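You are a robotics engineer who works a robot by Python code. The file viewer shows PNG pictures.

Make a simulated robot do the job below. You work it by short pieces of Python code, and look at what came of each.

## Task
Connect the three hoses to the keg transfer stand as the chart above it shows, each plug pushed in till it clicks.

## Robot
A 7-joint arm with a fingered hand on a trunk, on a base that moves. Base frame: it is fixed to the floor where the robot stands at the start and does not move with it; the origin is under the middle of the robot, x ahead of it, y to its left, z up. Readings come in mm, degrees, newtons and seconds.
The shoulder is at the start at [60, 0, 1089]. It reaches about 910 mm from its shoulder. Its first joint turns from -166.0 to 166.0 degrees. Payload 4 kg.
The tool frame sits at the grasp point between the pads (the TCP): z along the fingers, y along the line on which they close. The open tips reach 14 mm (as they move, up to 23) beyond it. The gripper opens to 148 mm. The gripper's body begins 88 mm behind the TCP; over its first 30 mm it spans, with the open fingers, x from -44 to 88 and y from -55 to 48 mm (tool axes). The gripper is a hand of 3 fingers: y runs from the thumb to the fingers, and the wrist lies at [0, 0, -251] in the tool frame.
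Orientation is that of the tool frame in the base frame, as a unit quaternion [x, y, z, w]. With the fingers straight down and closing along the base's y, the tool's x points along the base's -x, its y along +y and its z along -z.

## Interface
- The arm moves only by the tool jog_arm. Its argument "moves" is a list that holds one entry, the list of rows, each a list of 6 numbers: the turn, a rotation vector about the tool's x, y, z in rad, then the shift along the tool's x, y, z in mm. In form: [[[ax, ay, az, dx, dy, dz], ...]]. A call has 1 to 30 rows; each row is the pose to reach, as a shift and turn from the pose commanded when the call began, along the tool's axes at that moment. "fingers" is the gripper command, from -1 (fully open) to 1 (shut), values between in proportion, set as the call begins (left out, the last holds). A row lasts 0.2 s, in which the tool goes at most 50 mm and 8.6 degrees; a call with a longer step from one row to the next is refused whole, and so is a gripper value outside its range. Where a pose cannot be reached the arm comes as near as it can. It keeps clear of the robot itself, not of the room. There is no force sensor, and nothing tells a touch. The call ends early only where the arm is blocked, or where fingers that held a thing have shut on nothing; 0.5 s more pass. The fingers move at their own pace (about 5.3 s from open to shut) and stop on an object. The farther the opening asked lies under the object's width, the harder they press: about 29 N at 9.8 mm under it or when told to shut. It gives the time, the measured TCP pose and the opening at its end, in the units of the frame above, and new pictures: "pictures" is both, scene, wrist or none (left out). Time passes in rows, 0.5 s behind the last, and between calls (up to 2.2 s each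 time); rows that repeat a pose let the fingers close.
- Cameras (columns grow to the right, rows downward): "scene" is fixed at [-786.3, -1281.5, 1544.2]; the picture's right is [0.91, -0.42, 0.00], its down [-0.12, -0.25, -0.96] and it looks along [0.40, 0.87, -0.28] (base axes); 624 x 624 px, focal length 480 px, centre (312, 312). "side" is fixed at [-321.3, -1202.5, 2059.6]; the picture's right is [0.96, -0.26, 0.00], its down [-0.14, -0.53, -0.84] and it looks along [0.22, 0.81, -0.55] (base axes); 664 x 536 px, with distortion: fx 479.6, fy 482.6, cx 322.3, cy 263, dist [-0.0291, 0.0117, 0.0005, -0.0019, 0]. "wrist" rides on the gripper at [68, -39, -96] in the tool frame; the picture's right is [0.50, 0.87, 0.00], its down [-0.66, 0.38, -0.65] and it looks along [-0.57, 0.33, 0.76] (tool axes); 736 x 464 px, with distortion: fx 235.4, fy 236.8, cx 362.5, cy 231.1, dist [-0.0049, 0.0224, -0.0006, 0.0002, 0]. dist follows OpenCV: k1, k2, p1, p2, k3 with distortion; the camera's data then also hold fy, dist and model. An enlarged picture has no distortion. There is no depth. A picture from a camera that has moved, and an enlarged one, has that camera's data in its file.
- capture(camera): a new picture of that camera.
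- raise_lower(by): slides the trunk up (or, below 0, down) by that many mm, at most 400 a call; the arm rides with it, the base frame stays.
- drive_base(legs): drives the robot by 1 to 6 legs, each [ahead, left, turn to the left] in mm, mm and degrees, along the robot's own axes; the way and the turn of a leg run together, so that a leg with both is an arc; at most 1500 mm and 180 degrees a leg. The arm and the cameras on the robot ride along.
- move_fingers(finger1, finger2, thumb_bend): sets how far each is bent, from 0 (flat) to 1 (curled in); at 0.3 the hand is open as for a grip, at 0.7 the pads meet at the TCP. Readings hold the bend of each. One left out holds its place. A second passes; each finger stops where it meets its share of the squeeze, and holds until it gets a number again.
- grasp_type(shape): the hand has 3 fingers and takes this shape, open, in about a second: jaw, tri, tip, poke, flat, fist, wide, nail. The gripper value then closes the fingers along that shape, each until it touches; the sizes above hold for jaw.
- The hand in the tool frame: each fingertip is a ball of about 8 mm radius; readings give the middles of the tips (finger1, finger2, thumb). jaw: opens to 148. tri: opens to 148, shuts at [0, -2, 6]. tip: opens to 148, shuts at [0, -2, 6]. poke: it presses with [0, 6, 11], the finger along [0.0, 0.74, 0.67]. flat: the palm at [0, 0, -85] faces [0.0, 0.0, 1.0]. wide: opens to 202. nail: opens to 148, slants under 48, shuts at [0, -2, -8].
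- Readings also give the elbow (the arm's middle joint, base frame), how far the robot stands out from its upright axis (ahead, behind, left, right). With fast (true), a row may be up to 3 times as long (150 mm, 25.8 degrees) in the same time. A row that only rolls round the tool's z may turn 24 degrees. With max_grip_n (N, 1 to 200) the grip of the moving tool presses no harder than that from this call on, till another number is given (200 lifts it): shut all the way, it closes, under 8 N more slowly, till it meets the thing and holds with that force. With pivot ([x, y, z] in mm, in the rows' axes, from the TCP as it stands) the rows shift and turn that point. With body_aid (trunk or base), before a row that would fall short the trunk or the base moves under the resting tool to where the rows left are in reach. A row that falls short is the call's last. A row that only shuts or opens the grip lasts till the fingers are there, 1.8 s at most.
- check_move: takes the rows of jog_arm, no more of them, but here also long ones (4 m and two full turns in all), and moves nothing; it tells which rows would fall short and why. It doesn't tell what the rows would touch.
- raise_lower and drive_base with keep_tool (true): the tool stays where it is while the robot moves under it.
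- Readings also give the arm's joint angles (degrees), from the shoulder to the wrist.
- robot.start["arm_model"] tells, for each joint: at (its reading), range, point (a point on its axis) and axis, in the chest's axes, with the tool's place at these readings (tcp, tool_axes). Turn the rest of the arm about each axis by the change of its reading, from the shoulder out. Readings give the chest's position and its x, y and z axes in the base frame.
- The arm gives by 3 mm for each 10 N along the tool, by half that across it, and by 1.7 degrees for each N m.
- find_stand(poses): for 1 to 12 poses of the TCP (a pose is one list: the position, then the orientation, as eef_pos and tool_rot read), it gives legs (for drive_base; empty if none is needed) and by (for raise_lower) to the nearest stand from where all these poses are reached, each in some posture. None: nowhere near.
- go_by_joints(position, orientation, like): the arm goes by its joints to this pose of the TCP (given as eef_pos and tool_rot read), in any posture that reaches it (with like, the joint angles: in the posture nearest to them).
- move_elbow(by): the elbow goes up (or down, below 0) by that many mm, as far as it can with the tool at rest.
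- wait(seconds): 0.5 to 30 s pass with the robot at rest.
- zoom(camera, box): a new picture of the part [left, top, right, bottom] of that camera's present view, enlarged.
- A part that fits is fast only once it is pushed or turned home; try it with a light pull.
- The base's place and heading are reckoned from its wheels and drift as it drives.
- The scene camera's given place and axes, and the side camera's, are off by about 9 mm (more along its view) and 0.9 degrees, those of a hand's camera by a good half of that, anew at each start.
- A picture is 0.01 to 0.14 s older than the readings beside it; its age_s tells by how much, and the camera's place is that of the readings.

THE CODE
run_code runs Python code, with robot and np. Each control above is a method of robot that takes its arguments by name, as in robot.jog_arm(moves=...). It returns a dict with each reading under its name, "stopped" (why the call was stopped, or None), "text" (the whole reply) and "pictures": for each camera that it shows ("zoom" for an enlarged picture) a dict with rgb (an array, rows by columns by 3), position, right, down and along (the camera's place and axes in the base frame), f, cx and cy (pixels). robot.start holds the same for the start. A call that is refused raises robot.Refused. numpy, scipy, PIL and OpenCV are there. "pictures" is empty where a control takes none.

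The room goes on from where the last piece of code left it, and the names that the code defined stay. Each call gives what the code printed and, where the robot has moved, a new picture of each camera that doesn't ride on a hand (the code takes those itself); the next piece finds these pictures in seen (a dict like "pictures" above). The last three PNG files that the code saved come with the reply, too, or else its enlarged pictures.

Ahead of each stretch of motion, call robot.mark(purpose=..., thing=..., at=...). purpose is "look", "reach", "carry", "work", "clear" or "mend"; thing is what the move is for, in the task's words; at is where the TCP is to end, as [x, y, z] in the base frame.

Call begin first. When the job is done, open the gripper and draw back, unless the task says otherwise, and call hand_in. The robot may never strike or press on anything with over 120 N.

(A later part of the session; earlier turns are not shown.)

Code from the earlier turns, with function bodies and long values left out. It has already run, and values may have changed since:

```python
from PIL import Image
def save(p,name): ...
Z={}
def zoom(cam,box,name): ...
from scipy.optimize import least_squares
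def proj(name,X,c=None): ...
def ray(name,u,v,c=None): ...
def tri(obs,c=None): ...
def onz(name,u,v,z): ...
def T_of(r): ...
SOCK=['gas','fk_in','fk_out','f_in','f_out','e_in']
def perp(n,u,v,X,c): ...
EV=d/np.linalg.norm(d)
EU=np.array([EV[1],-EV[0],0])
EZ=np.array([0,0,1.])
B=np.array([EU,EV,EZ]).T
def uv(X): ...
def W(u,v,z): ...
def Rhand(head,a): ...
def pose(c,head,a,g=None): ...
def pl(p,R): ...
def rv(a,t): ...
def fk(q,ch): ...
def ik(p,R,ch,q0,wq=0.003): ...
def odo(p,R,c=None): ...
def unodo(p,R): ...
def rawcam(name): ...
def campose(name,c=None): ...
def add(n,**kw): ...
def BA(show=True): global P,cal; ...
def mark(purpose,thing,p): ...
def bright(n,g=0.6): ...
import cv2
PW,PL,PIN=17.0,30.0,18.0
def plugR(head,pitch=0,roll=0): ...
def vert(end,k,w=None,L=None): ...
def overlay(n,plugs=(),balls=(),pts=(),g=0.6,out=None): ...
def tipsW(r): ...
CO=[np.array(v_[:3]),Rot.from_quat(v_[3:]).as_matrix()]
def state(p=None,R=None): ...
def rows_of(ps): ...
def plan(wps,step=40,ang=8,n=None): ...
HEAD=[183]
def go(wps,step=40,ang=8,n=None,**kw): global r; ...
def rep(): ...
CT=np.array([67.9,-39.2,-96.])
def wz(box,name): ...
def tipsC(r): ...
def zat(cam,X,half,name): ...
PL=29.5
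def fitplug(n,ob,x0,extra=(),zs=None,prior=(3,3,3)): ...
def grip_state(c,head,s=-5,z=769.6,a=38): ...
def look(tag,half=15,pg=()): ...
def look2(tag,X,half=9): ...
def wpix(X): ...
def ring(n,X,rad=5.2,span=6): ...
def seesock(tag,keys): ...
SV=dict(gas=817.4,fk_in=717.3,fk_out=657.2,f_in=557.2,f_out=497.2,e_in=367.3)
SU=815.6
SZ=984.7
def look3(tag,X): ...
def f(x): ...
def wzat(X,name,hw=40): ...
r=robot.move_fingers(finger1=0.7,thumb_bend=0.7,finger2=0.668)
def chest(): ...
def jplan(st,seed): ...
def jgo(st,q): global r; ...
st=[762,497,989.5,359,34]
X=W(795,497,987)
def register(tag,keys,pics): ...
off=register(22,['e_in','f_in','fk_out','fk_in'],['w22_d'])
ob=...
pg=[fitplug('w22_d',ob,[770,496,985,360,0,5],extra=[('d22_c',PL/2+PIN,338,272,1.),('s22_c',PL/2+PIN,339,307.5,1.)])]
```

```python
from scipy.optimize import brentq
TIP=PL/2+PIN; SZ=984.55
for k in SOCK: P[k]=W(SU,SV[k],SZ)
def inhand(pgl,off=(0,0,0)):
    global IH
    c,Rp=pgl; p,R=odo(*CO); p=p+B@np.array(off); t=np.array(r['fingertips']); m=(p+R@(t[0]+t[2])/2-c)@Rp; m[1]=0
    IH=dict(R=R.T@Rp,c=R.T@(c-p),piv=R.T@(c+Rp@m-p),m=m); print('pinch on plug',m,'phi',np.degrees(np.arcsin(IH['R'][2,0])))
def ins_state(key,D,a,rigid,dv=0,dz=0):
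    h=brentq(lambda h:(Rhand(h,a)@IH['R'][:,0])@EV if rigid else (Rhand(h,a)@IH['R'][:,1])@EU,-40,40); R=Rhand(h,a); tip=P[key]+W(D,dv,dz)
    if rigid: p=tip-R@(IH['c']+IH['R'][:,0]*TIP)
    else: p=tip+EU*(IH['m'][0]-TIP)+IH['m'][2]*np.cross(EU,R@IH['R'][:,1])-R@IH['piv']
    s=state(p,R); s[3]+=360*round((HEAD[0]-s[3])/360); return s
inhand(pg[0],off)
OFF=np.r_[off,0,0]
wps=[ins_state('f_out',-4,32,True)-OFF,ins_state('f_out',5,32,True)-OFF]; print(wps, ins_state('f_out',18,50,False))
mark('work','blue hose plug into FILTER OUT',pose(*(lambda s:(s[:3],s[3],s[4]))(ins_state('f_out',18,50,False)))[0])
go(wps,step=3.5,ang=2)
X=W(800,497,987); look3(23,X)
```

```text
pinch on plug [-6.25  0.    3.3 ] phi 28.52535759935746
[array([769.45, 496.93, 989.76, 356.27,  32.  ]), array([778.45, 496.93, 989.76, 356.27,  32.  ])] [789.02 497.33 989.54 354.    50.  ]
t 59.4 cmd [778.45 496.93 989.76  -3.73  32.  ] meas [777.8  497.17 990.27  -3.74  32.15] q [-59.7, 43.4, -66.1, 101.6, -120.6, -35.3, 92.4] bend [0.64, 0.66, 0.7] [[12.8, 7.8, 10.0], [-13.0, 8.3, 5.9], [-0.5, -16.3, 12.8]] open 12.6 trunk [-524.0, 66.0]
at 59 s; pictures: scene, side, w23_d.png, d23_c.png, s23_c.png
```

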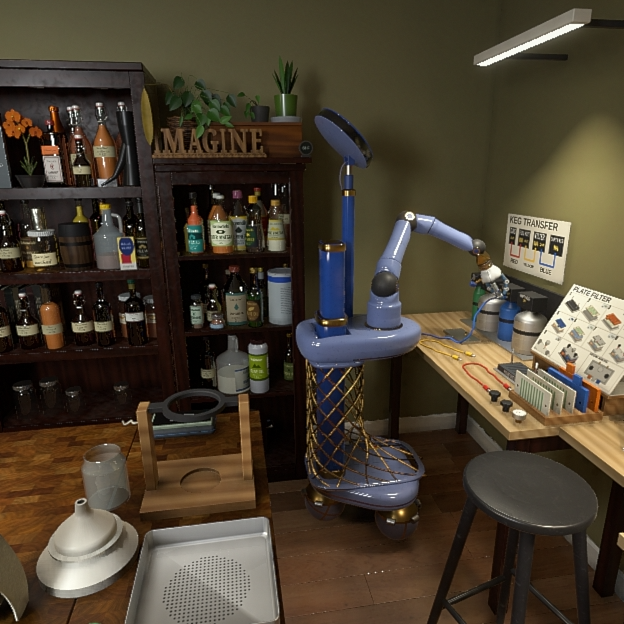

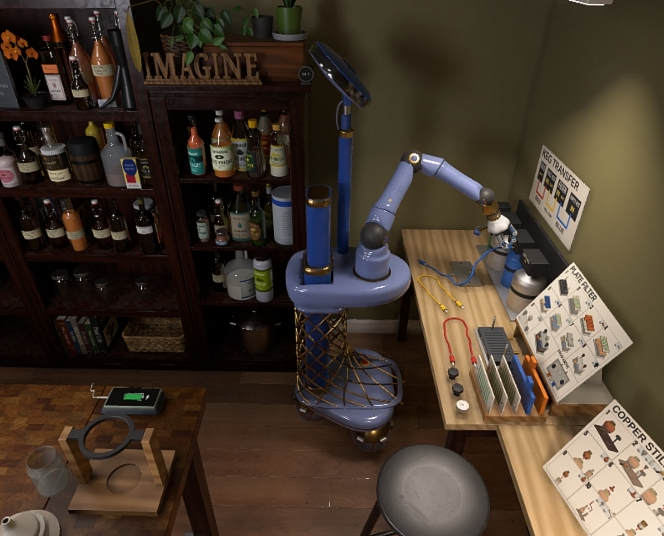

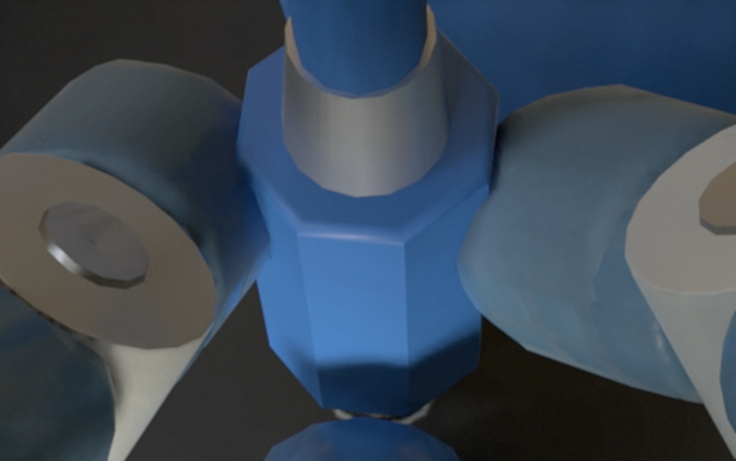

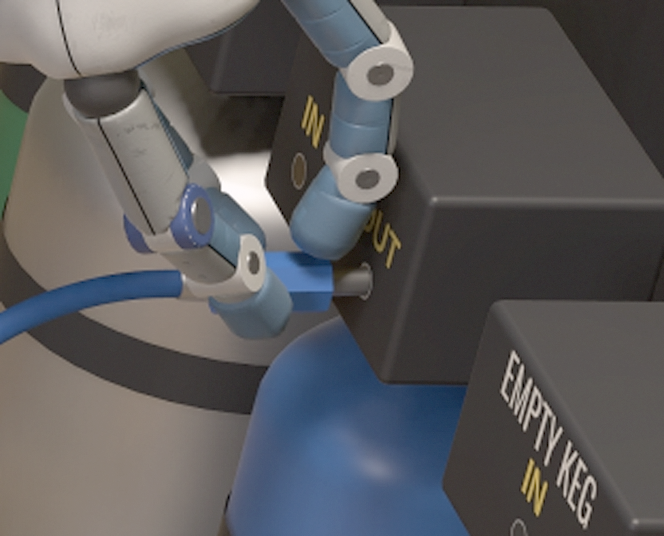

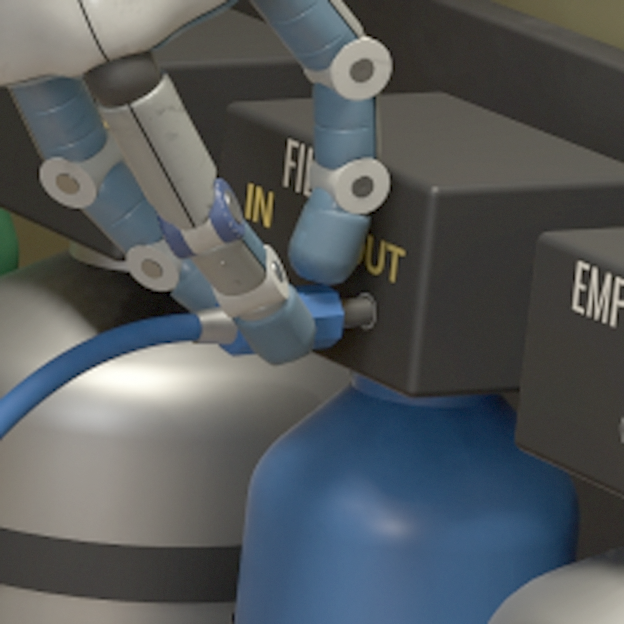

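```python
OFF=np.array([-0.7,0,0,0,0])
go([ins_state('f_out',D,a,False)-OFF for D,a in ((9,40),(14,48),(19.5,50))],step=2.5,ang=2.5)
look3(24,X)
```

```text
t 61.6 cmd [791.22 497.33 989.54  -6.    50.  ] meas [788.04 496.84 988.99  -6.01  49.75] q [-33.9, 25.5, -20.5, 114.5, -114.0, 11.3, 74.9] bend [0.64, 0.66, 0.7] [[14.7, 5.7, 10.3], [-13.0, 8.3, 5.9], [-0.5, -16.3, 12.8]] open 12.7 trunk [-524.0, 66.0]
at 62 s; pictures: scene, side, w24_d.png, d24_c.png, s24_c.png
```

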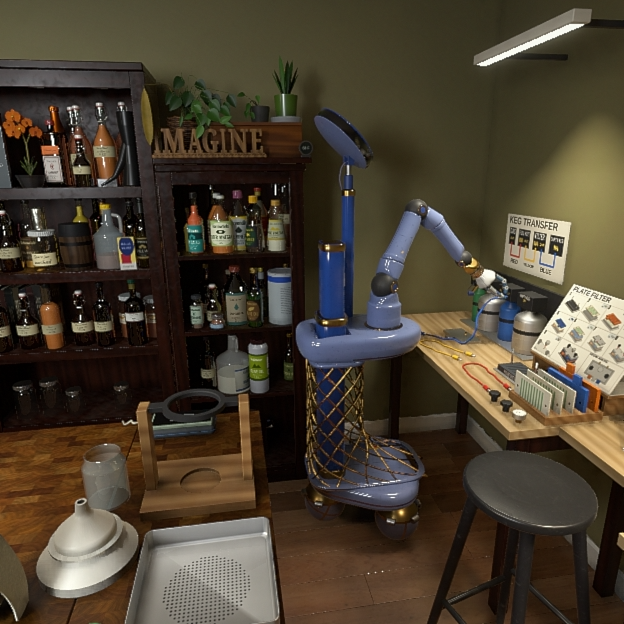

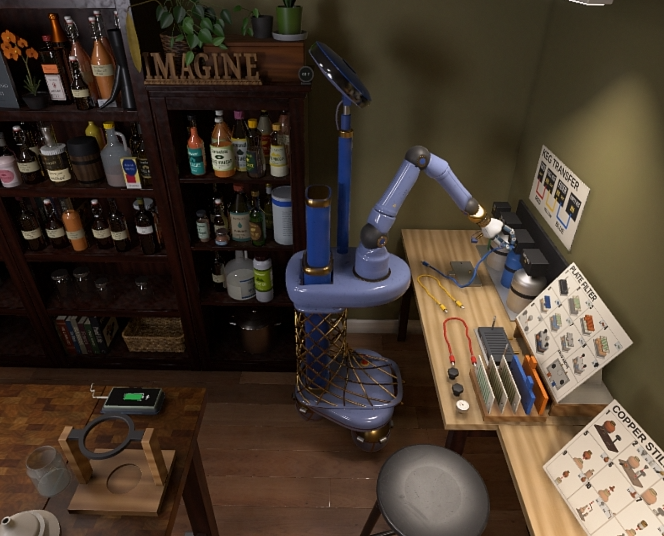

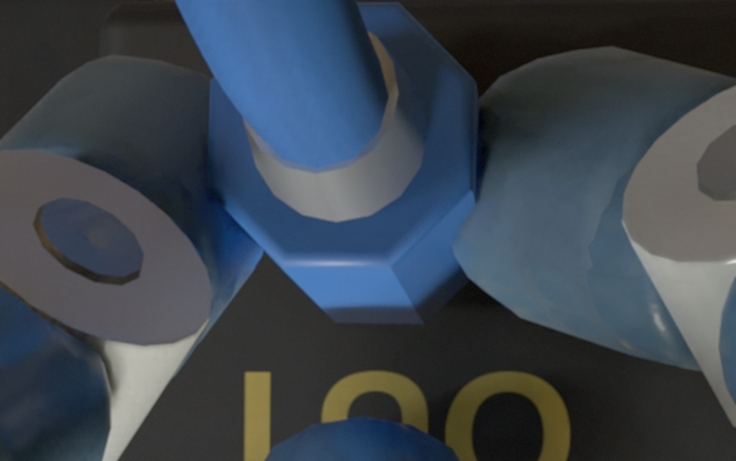

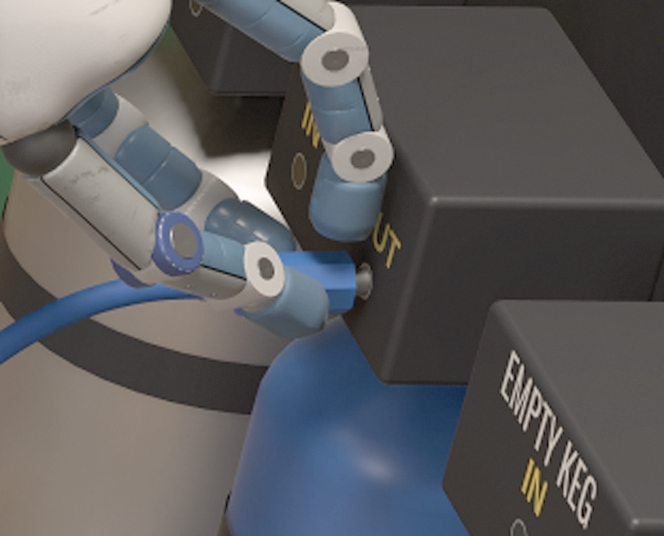

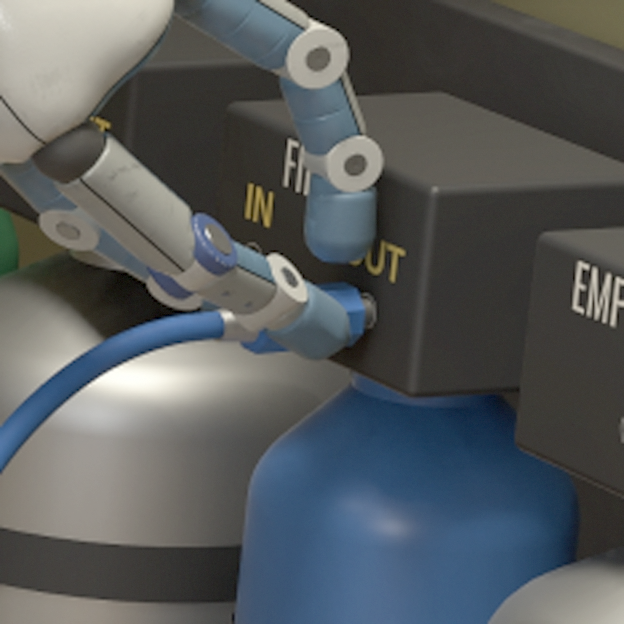

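```python
ob=[(-1,2,274,262),(-1,1,389,264),(-1,3,205,175),(-1,0,474,195),(-1,4,212,80),(-1,-1,476,82),(1,2,334,322),(1,1,423,324)]
Z['w24_d']['position']=CO[0]+CO[1]@CT+W(-3,0,-0.3)
pg=[fitplug('w24_d',ob,[796,497,984.5,360,0,2],prior=(1.5,3,3))]
def gapview(tag,key,gaps=(0,)):
    zat('side',P[key]-EU*12,5,'d%s_g'%tag); n='d%s_g'%tag
    c=proj(n,P[key]-EU*12); im=cv2.getRectSubPix((255*(Z[n]['rgb']/255.)**.6).astype('uint8'),(220,150),(float(c[0]),float(c[1]))); im=cv2.resize(im,None,fx=4,fy=4,interpolation=cv2.INTER_CUBIC)
    for gp in (0,2,4,6,8):
        q=[(proj(n,P[key]+W(-gp,-8.1,z))-c+[110,75])*4 for z in (-3.3,-14)]
        cv2.line(im,tuple(int(a) for a in q[0]),tuple(int(a) for a in q[1]),(0,255,0) if gp==0 else (255,255,0),1)
    Image.fromarray(im).save(n+'.png')
gapview(24,'f_out'); print([uv(t)-[3,0,0] for t in tipsC(r)])
```

```text
plug [794.93 496.48 983.67 360.69   2.86   2.84] tip [827.64 496.87 985.3 ] rms 1.31
[array([792.53, 509.23, 986.17]), array([ 804.13,  496.35, 1008.37]), array([793.03, 482.38, 986.22])]
at 62 s; pictures: d24_g.png
```

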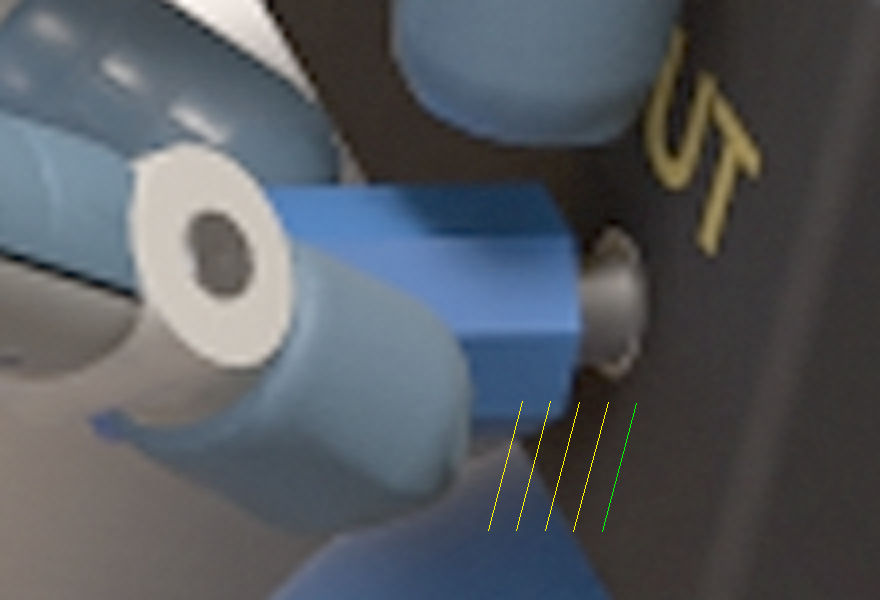

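```python
inhand(pg[0],(-3,0,-0.3))
wps=[ins_state('f_out',D,a,False)-OFF for D,a in ((13,56),(13.5,61),(23,61))]; print(state(),wps)
go(wps,step=2.5,ang=3)
look3(25,X); gapview(25,'f_out'); bright('w25_d'); bright('s25_c')
```

```text
pinch on plug [-2.04  0.    2.36] phi 46.70208869277275
[791.22 497.33 989.54  -6.    50.  ] [array([789.66, 498.24, 989.73, 352.91,  56.  ]), array([789.93, 498.3 , 989.28, 352.76,  61.  ]), array([799.43, 498.3 , 989.28, 352.76,  61.  ])]
t 64.1 cmd [799.43 498.3  989.28  -7.24  61.  ] meas [794.82 498.41 989.8   -7.5   60.91] q [-25.1, 27.2, -7.2, 119.4, -136.2, 31.0, 96.9] bend [0.64, 0.66, 0.7] [[14.3, 7.6, 10.3], [-13.0, 8.3, 5.9], [-0.5, -16.3, 12.8]] open 12.7 trunk [-524.0, 66.0]
at 64 s; pictures: scene, side, d25_g.png, w25_d.png, s25_c.png
```

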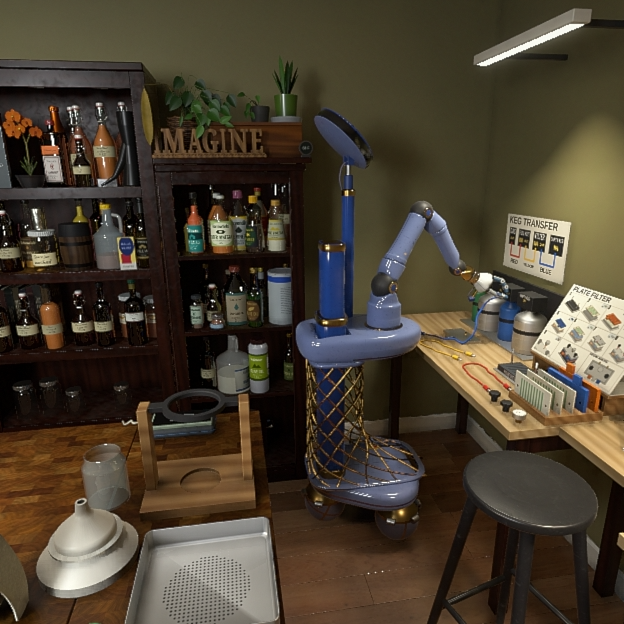

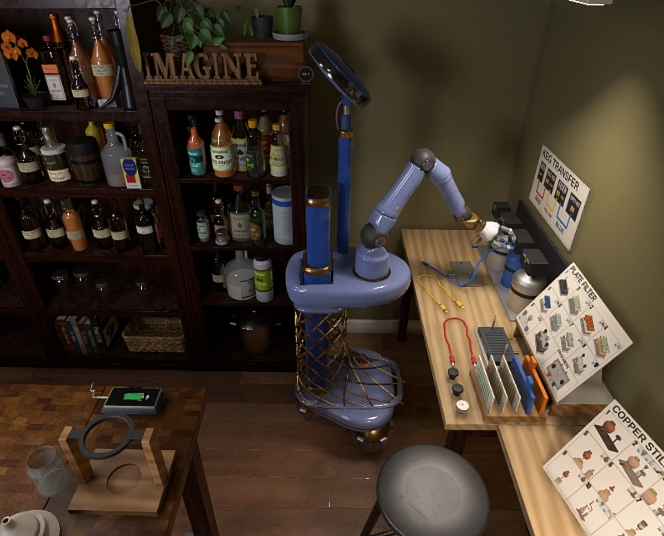

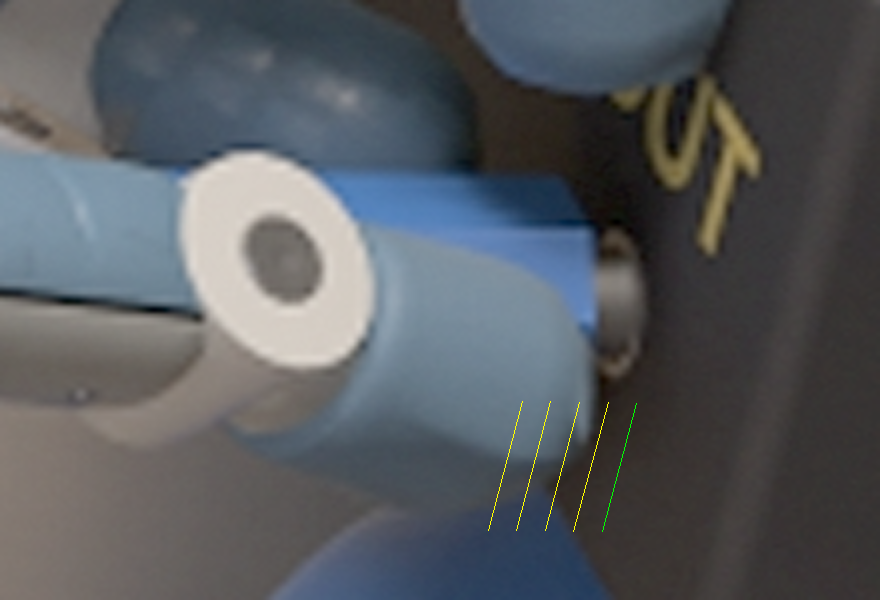

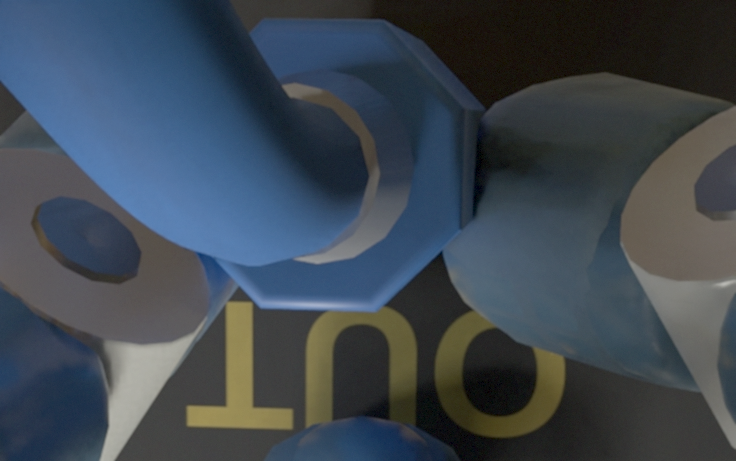

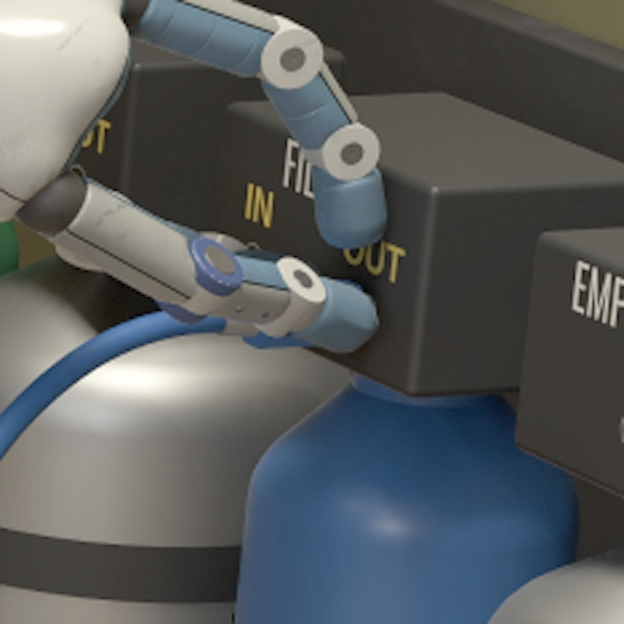

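```python
s_=state(); s_[3]=HEAD[0]; s_[0]=790.5
mark('work','blue hose plug, light pull',pose(s_[:3],s_[3],s_[4])[0])
go([s_],step=2.5)
look3(26,X); gapview(26,'f_out'); bright('w26_d'); bright('s26_c')
```

```text
t 65.3 cmd [790.5  498.3  989.28  -7.24  61.  ] meas [793.45 497.28 990.5   -7.43  61.17] q [-25.0, 26.9, -6.8, 120.4, -136.8, 32.0, 97.6] bend [0.64, 0.66, 0.7] [[13.4, 9.2, 9.9], [-13.0, 8.3, 5.9], [-0.5, -16.3, 12.8]] open 12.9 trunk [-524.0, 66.0]
at 65 s; pictures: scene, side, d26_g.png, w26_d.png, s26_c.png
```

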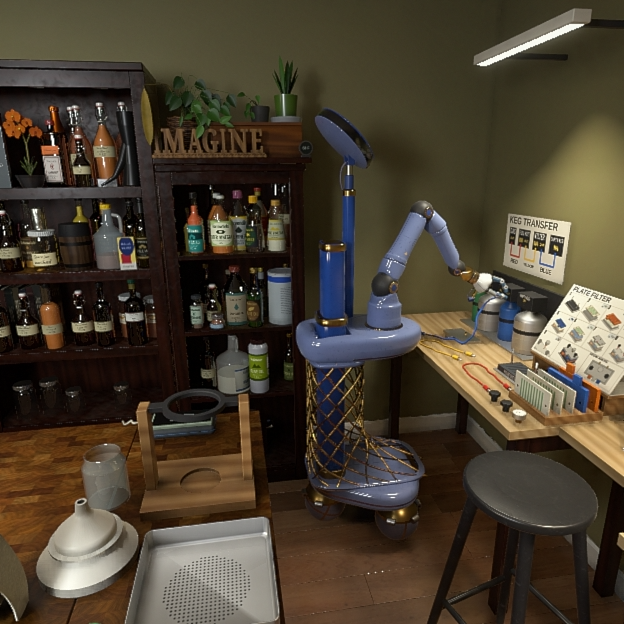

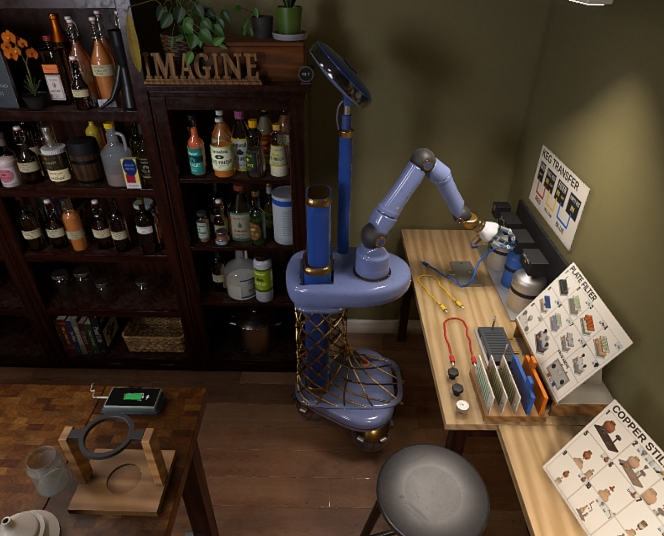

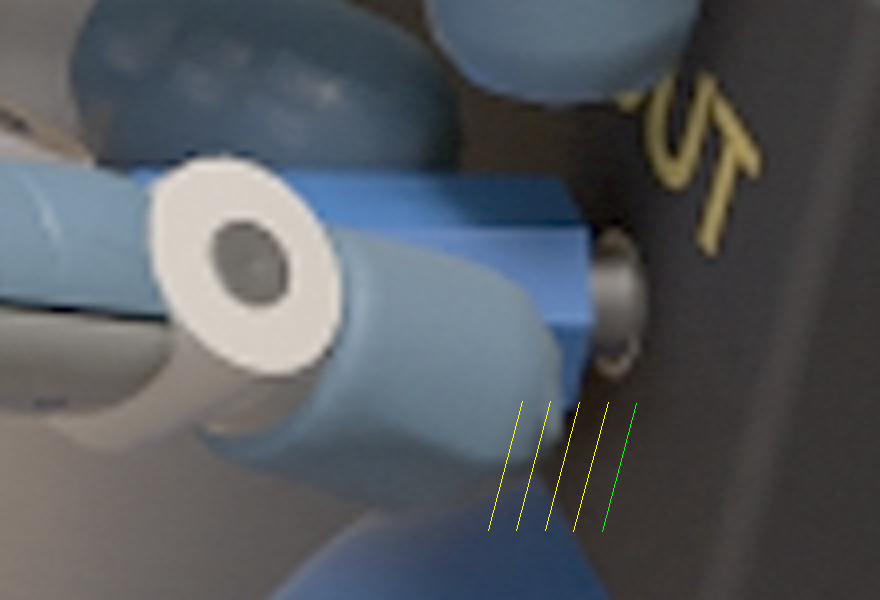

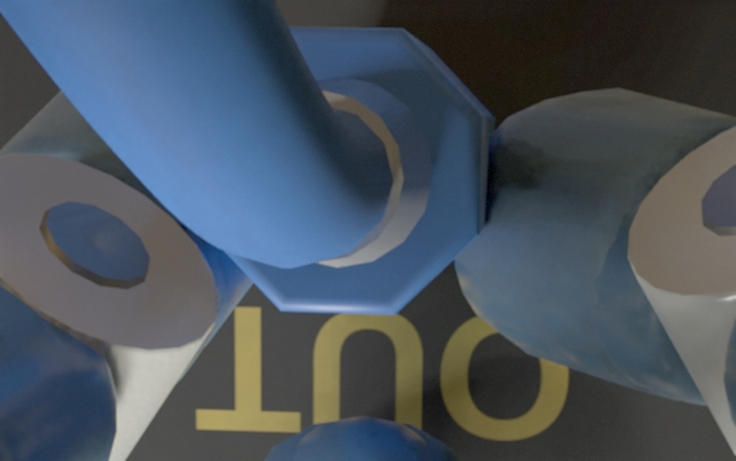

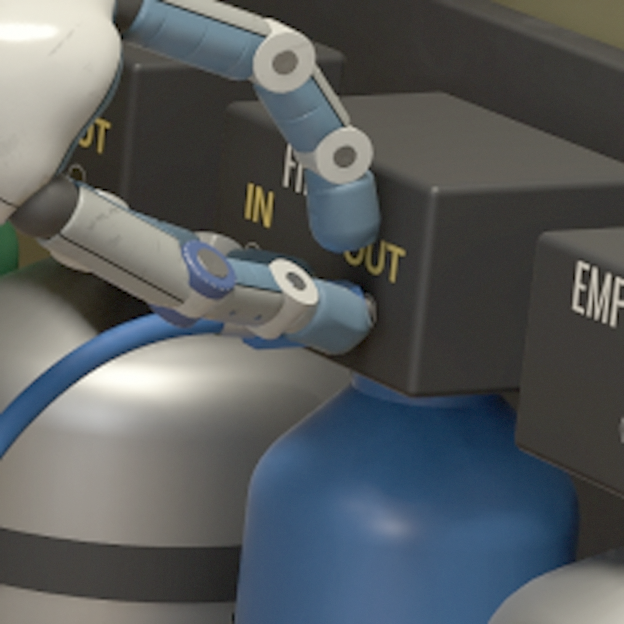

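```python
mark('clear','blue hose plug',odo(*CO)[0])
r=robot.move_fingers(finger1=0.615,thumb_bend=0.615); rep()
look3(27,X); gapview(27,'f_out'); bright('w27_d'); overlay('s27_c',[(P['f_out']-EU*(4+PL/2),plugR(0))])
```

```text
t 66.4 cmd [790.5  498.3  989.28  -7.24  61.  ] meas [790.24 496.74 990.    -7.39  61.02] q [-25.1, 26.7, -6.8, 120.6, -136.7, 31.9, 97.6] bend [0.61, 0.66, 0.62] [[21.2, 13.1, 6.0], [-13.0, 8.3, 5.9], [-0.3, -25.6, 7.2]] open 28.0 trunk [-524.0, 66.0]
at 66 s; pictures: scene, side, d27_g.png, w27_d.png, s27_c.png
```

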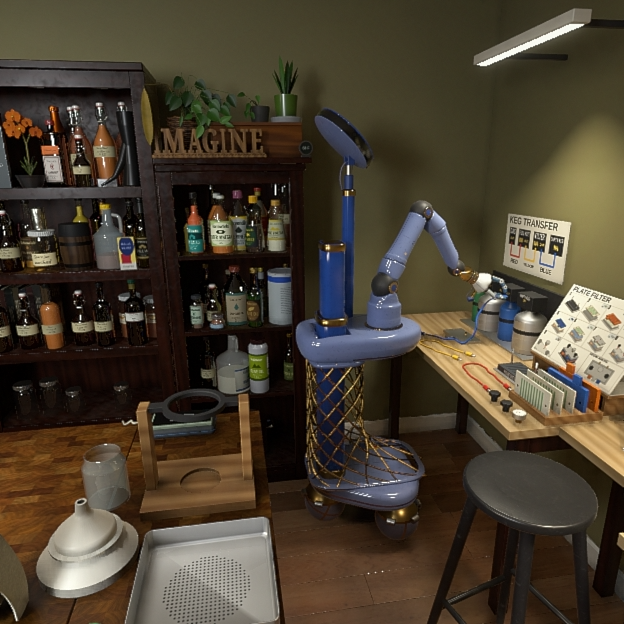

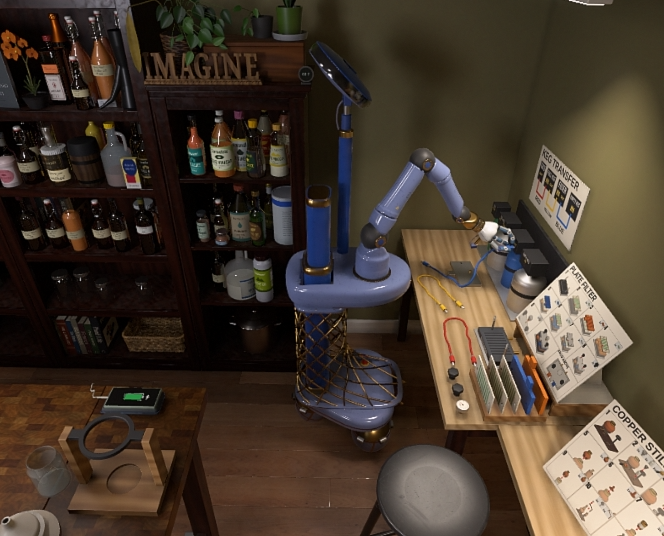

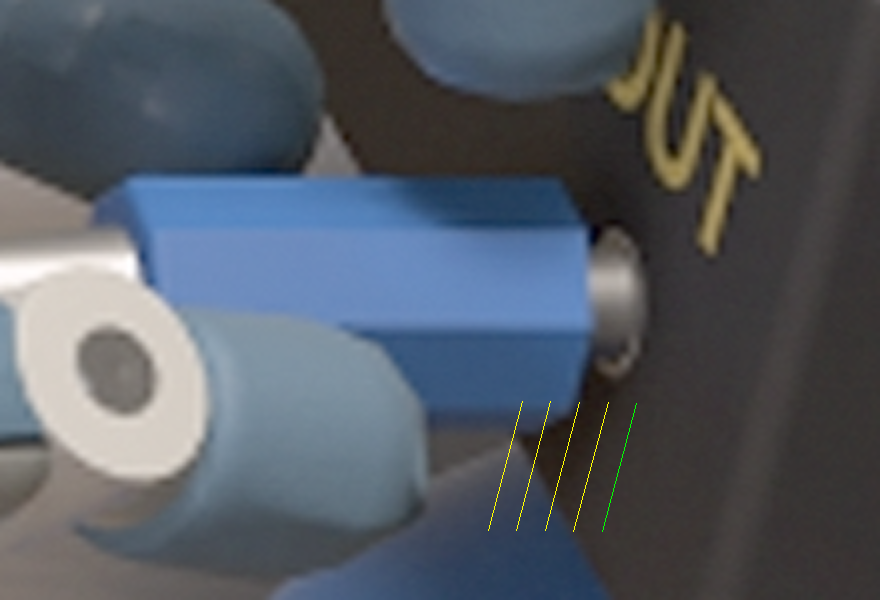

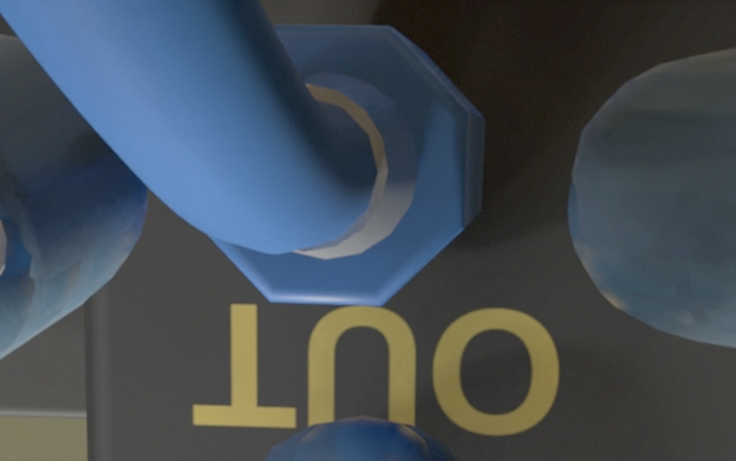

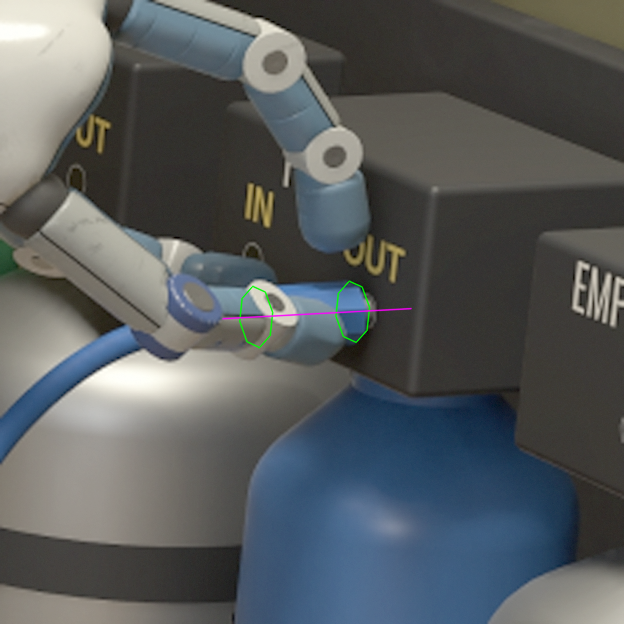

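```python
tiles=[]
for k in ['f_in','e_in']:
    c=wpix(P[k]); wz([int(c[0]-30),int(c[1]-19),int(c[0]+30),int(c[1]+19)],'w27_'+k)
for n,k in [('w17_a','f_out'),('w27_f_in','f_in'),('w27_e_in','e_in'),('w22_e_in','e_in'),('w1_sock','e_in'),('w11_e_in','e_in')]:
    c=proj(n,P[k]); sc=np.linalg.norm(proj(n,P[k]+EZ*8)-c); h=int(sc); im=cv2.getRectSubPix(Z[n]['rgb'],(2*h,2*h),(float(c[0]),float(c[1])))
    im=cv2.resize(np.clip(cv2.GaussianBlur(im.astype('float32'),(0,0),1.0)*6,0,255).astype('uint8'),(300,300),interpolation=cv2.INTER_CUBIC); tiles.append(im)
    dd=uv(P[k]-campose(n)[0]); print(n,c,np.degrees(np.arctan2(np.hypot(dd[1],dd[2]),dd[0])))
Image.fromarray(np.vstack([np.hstack(tiles[:3]),np.hstack(tiles[3:])])).save('holes.png')
```

```text
w17_a [519.84 428.96] 25.018835177602405
w27_f_in [381.35 234.63] 17.732642981277554
w27_e_in [369.36 240.61] 45.15841565843333
w22_e_in [361.62 233.46] 40.29018147644297
w1_sock [105.23 104.59] 45.54733481906448
w11_e_in [389.77 224.88] 32.65834411039516
at 66 s; pictures: w27_f_in.png, w27_e_in.png, holes.png
```

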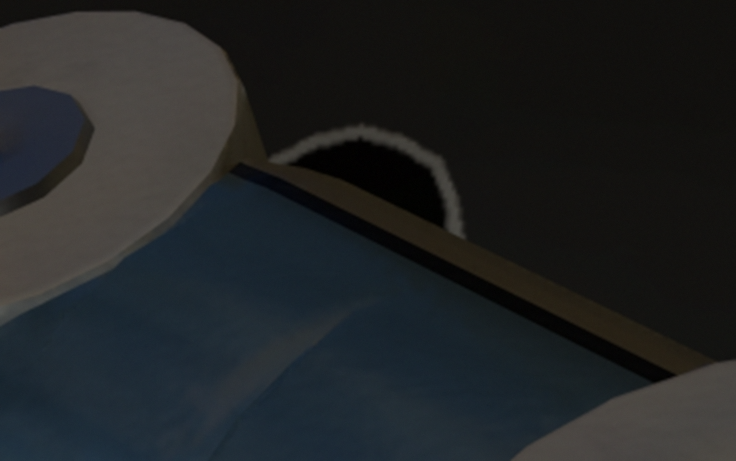

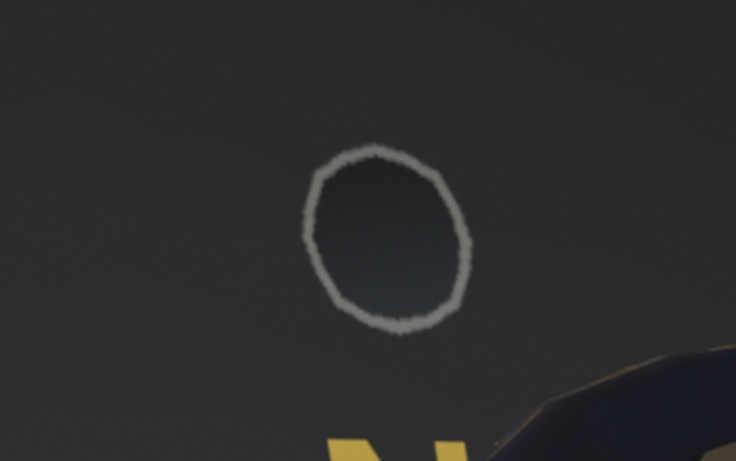

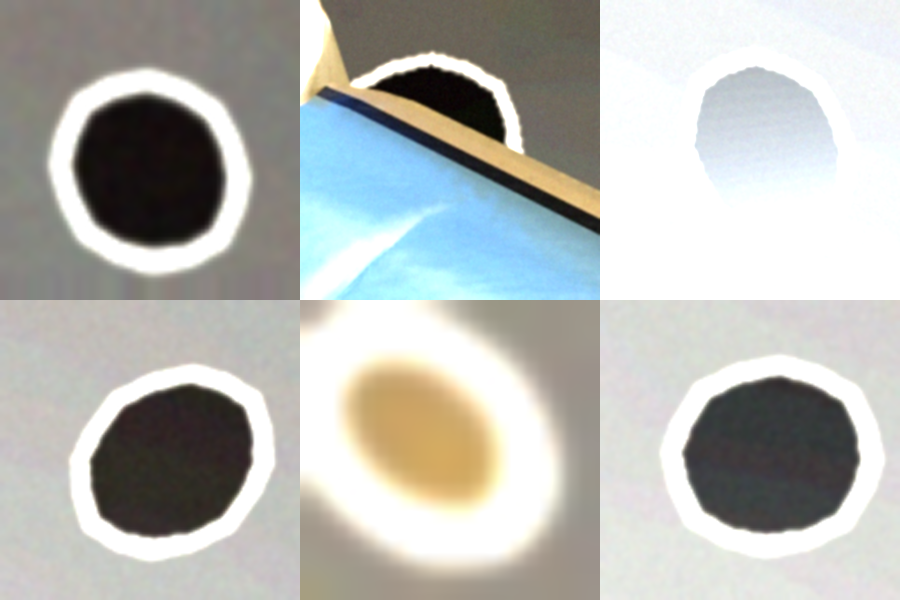

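```python
mark('work','blue hose plug, press home',pose((781,497.8,985.8),358,61)[0])
go([[770,497.8,985.8,358,61]],step=8)
r=robot.move_fingers(finger1=0.685,thumb_bend=0.685); rep()
go([[781,497.8,985.8,358,61]],step=2.5)
look3(28,X); gapview(28,'f_out'); bright('w28_d'); bright('d28_c')
```

```text
t 67.6 cmd [770.  497.8 985.8  -2.   61. ] meas [769.2  497.4  986.    -2.31  61.22] q [-20.3, 24.0, -3.3, 126.5, -149.4, 33.7, 104.6] bend [0.61, 0.66, 0.61] [[21.2, 13.1, 6.0], [-13.0, 8.3, 5.9], [0.0, -24.7, 6.4]] open 27.7 trunk [-524.0, 66.0]
t 68.8 cmd [770.  497.8 985.8  -2.   61. ] meas [769.3  497.33 985.5   -2.17  61.1 ] q [-20.3, 24.1, -3.3, 126.5, -149.3, 33.7, 104.5] bend [0.67, 0.66, 0.68] [[11.3, 6.5, 6.6], [-13.0, 8.3, 5.9], [-0.9, -11.7, 5.2]] open 6.2 trunk [-524.0, 66.0]
t 70.2 cmd [781.  497.8 985.8  -2.   61. ] meas [775.22 496.21 984.7   -2.36  60.79] q [-20.0, 24.8, -3.3, 125.0, -149.0, 32.5, 103.8] bend [0.67, 0.66, 0.68] [[11.8, 8.3, 6.3], [-13.0, 8.3, 5.9], [-0.1, -11.2, 6.5]] open 6.9 trunk [-524.0, 66.0]
at 70 s; pictures: scene, side, d28_g.png, w28_d.png, d28_c.png
```

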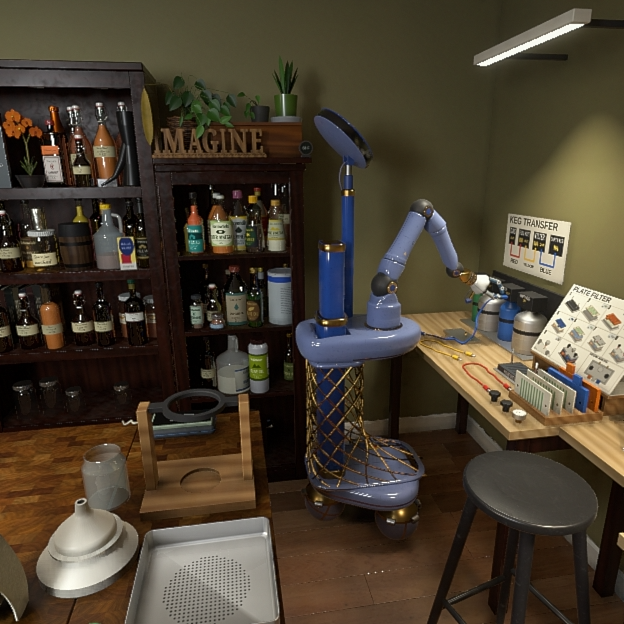

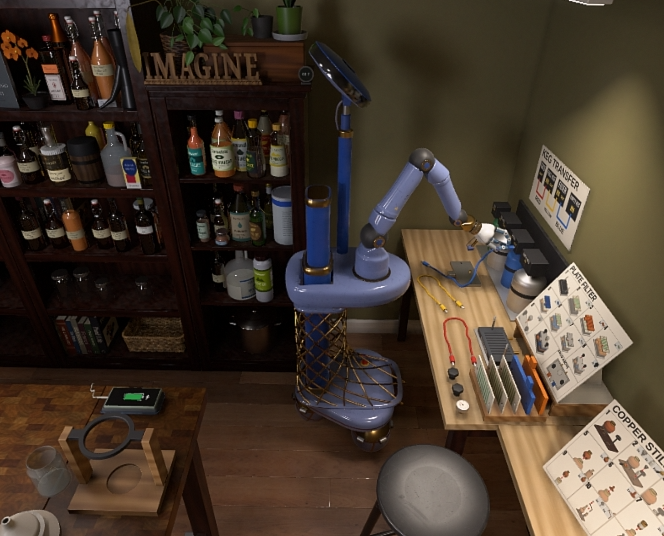

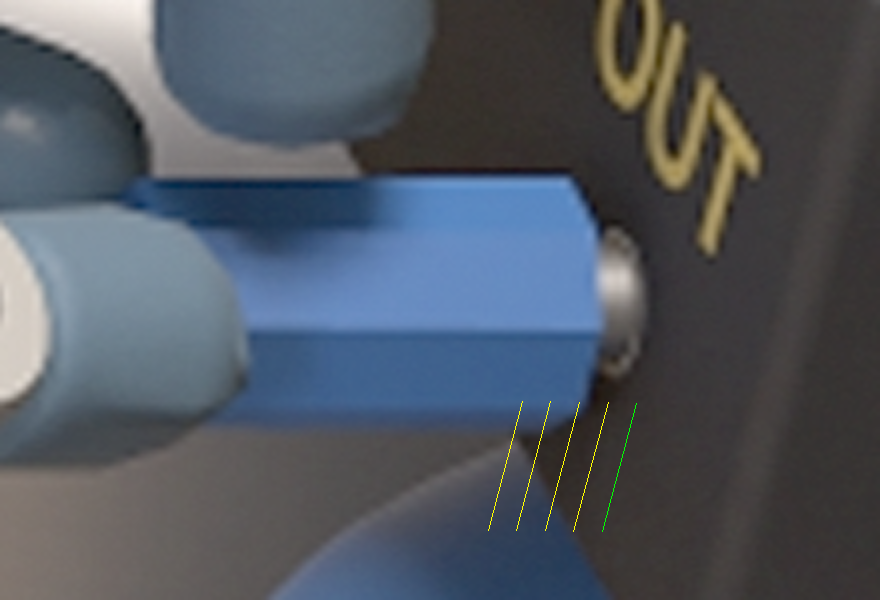

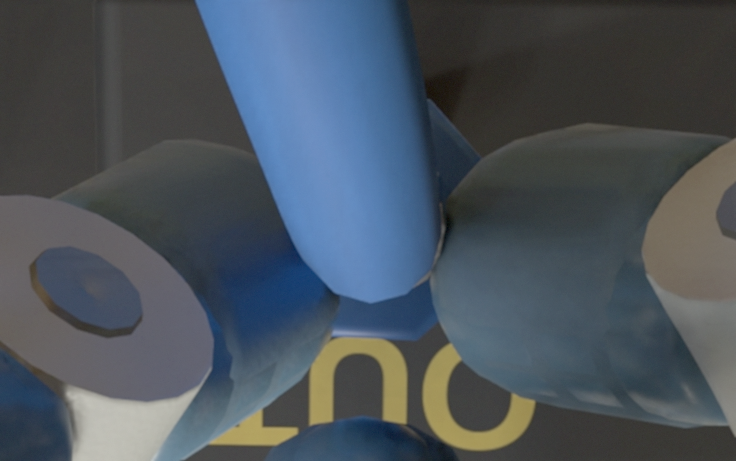

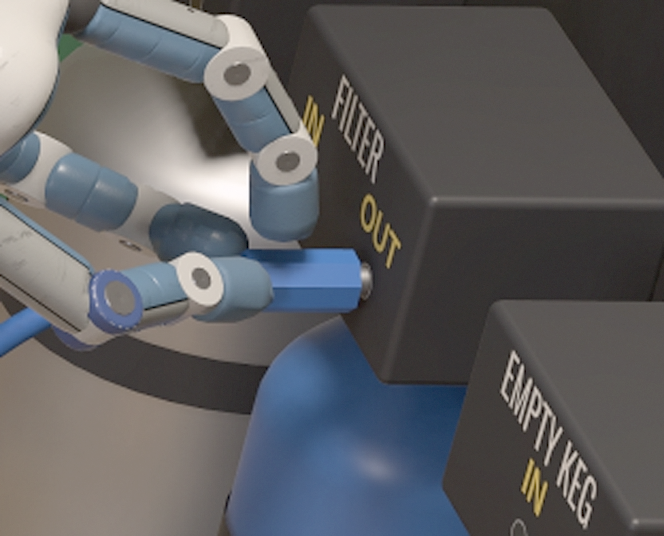

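```python
go([[786,497.8,986.3,358,61]],step=2)
look3(29,X); gapview(29,'f_out'); bright('w29_d'); bright('d29_c')
```

```text
t 71.0 cmd [786.  497.8 986.3  -2.   61. ] meas [779.52 497.09 986.99  -2.22  60.66] q [-19.8, 25.1, -3.4, 124.2, -148.9, 31.9, 103.5] bend [0.67, 0.66, 0.68] [[10.7, 8.2, 7.0], [-13.0, 8.3, 5.9], [-0.1, -11.2, 6.5]] open 6.9 trunk [-524.0, 66.0]
at 71 s; pictures: scene, side, d29_g.png, w29_d.png, d29_c.png
```

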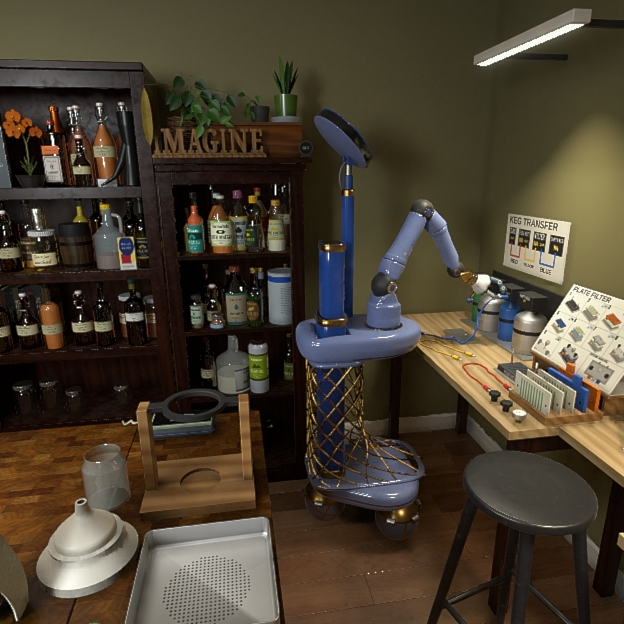

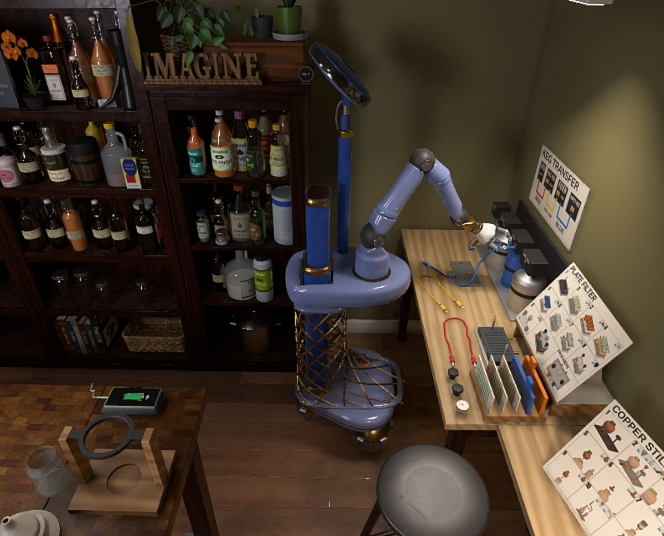

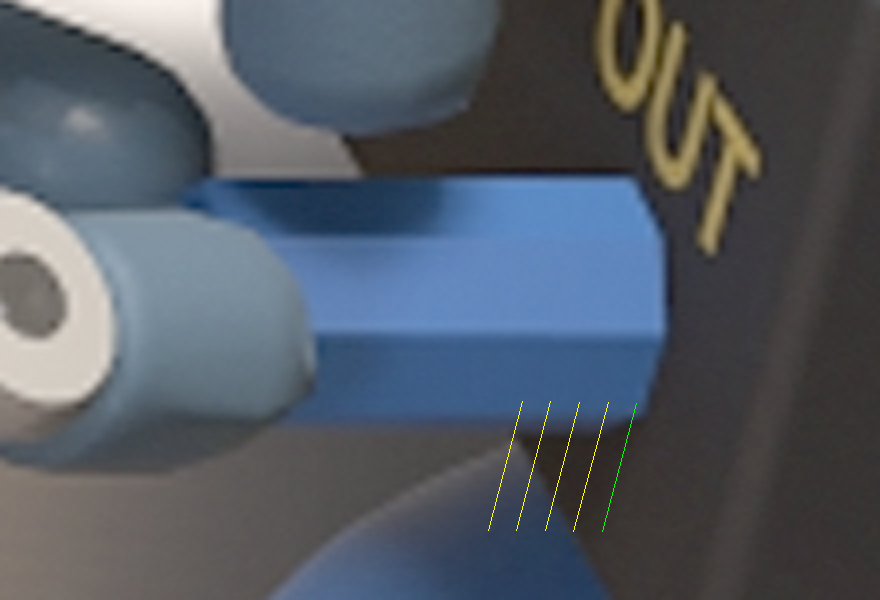

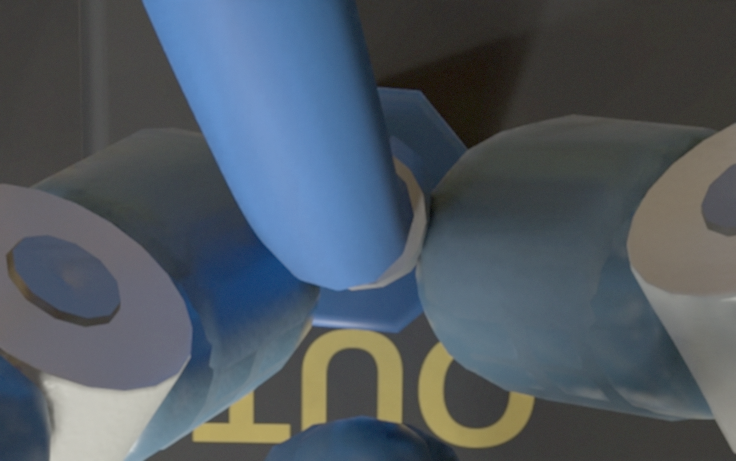

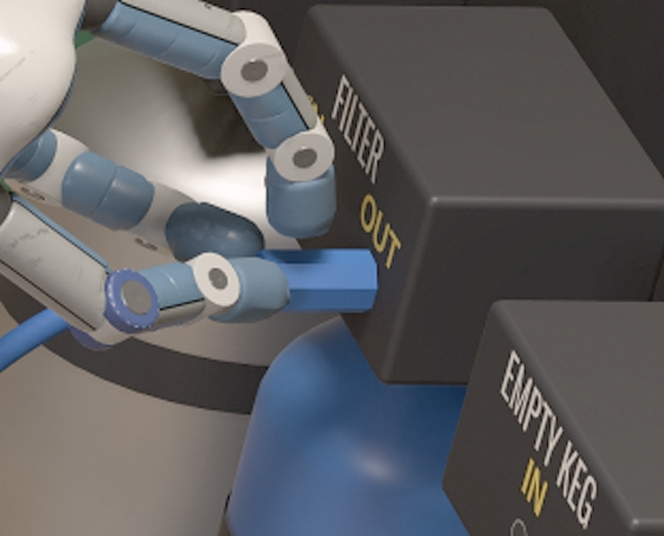

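```python
mark('work','blue hose plug, light pull',pose((777,497.8,986),358,61)[0])
go([[777,497.8,986,358,61]],step=4)
mark('clear','blue hose plug',pose((735,500,1040),365,45)[0])
r=robot.move_fingers(finger1=0.615,thumb_bend=0.615,finger2=0.63); rep()
gapview(30,'f_out')
zoom('side',[400,235,490,308],'d30_b'); bright('d30_b'); zat('side',W(490,700,770),10,'d30_f'); bright('d30_f')
```

```text
t 72.5 cmd [777.  497.8 986.   -2.   61. ] meas [778.23 497.84 985.3   -2.26  61.07] q [-19.7, 24.8, -3.0, 125.1, -149.3, 33.1, 104.0] bend [0.67, 0.66, 0.68] [[11.2, 5.5, 6.8], [-13.0, 8.3, 5.9], [1.0, -12.3, 6.5]] open 6.6 trunk [-524.0, 66.0]
t 73.5 cmd [777.  497.8 986.   -2.   61. ] meas [776.3  497.99 986.1   -2.26  61.07] q [-19.7, 24.8, -3.0, 125.1, -149.2, 33.1, 104.0] bend [0.61, 0.63, 0.61] [[20.1, 11.7, 5.9], [-18.6, 10.6, 5.8], [-0.2, -25.0, 6.0]] open 28.4 trunk [-524.0, 66.0]
at 74 s; pictures: scene, side, d30_g.png, d30_b.png, d30_f.png
```

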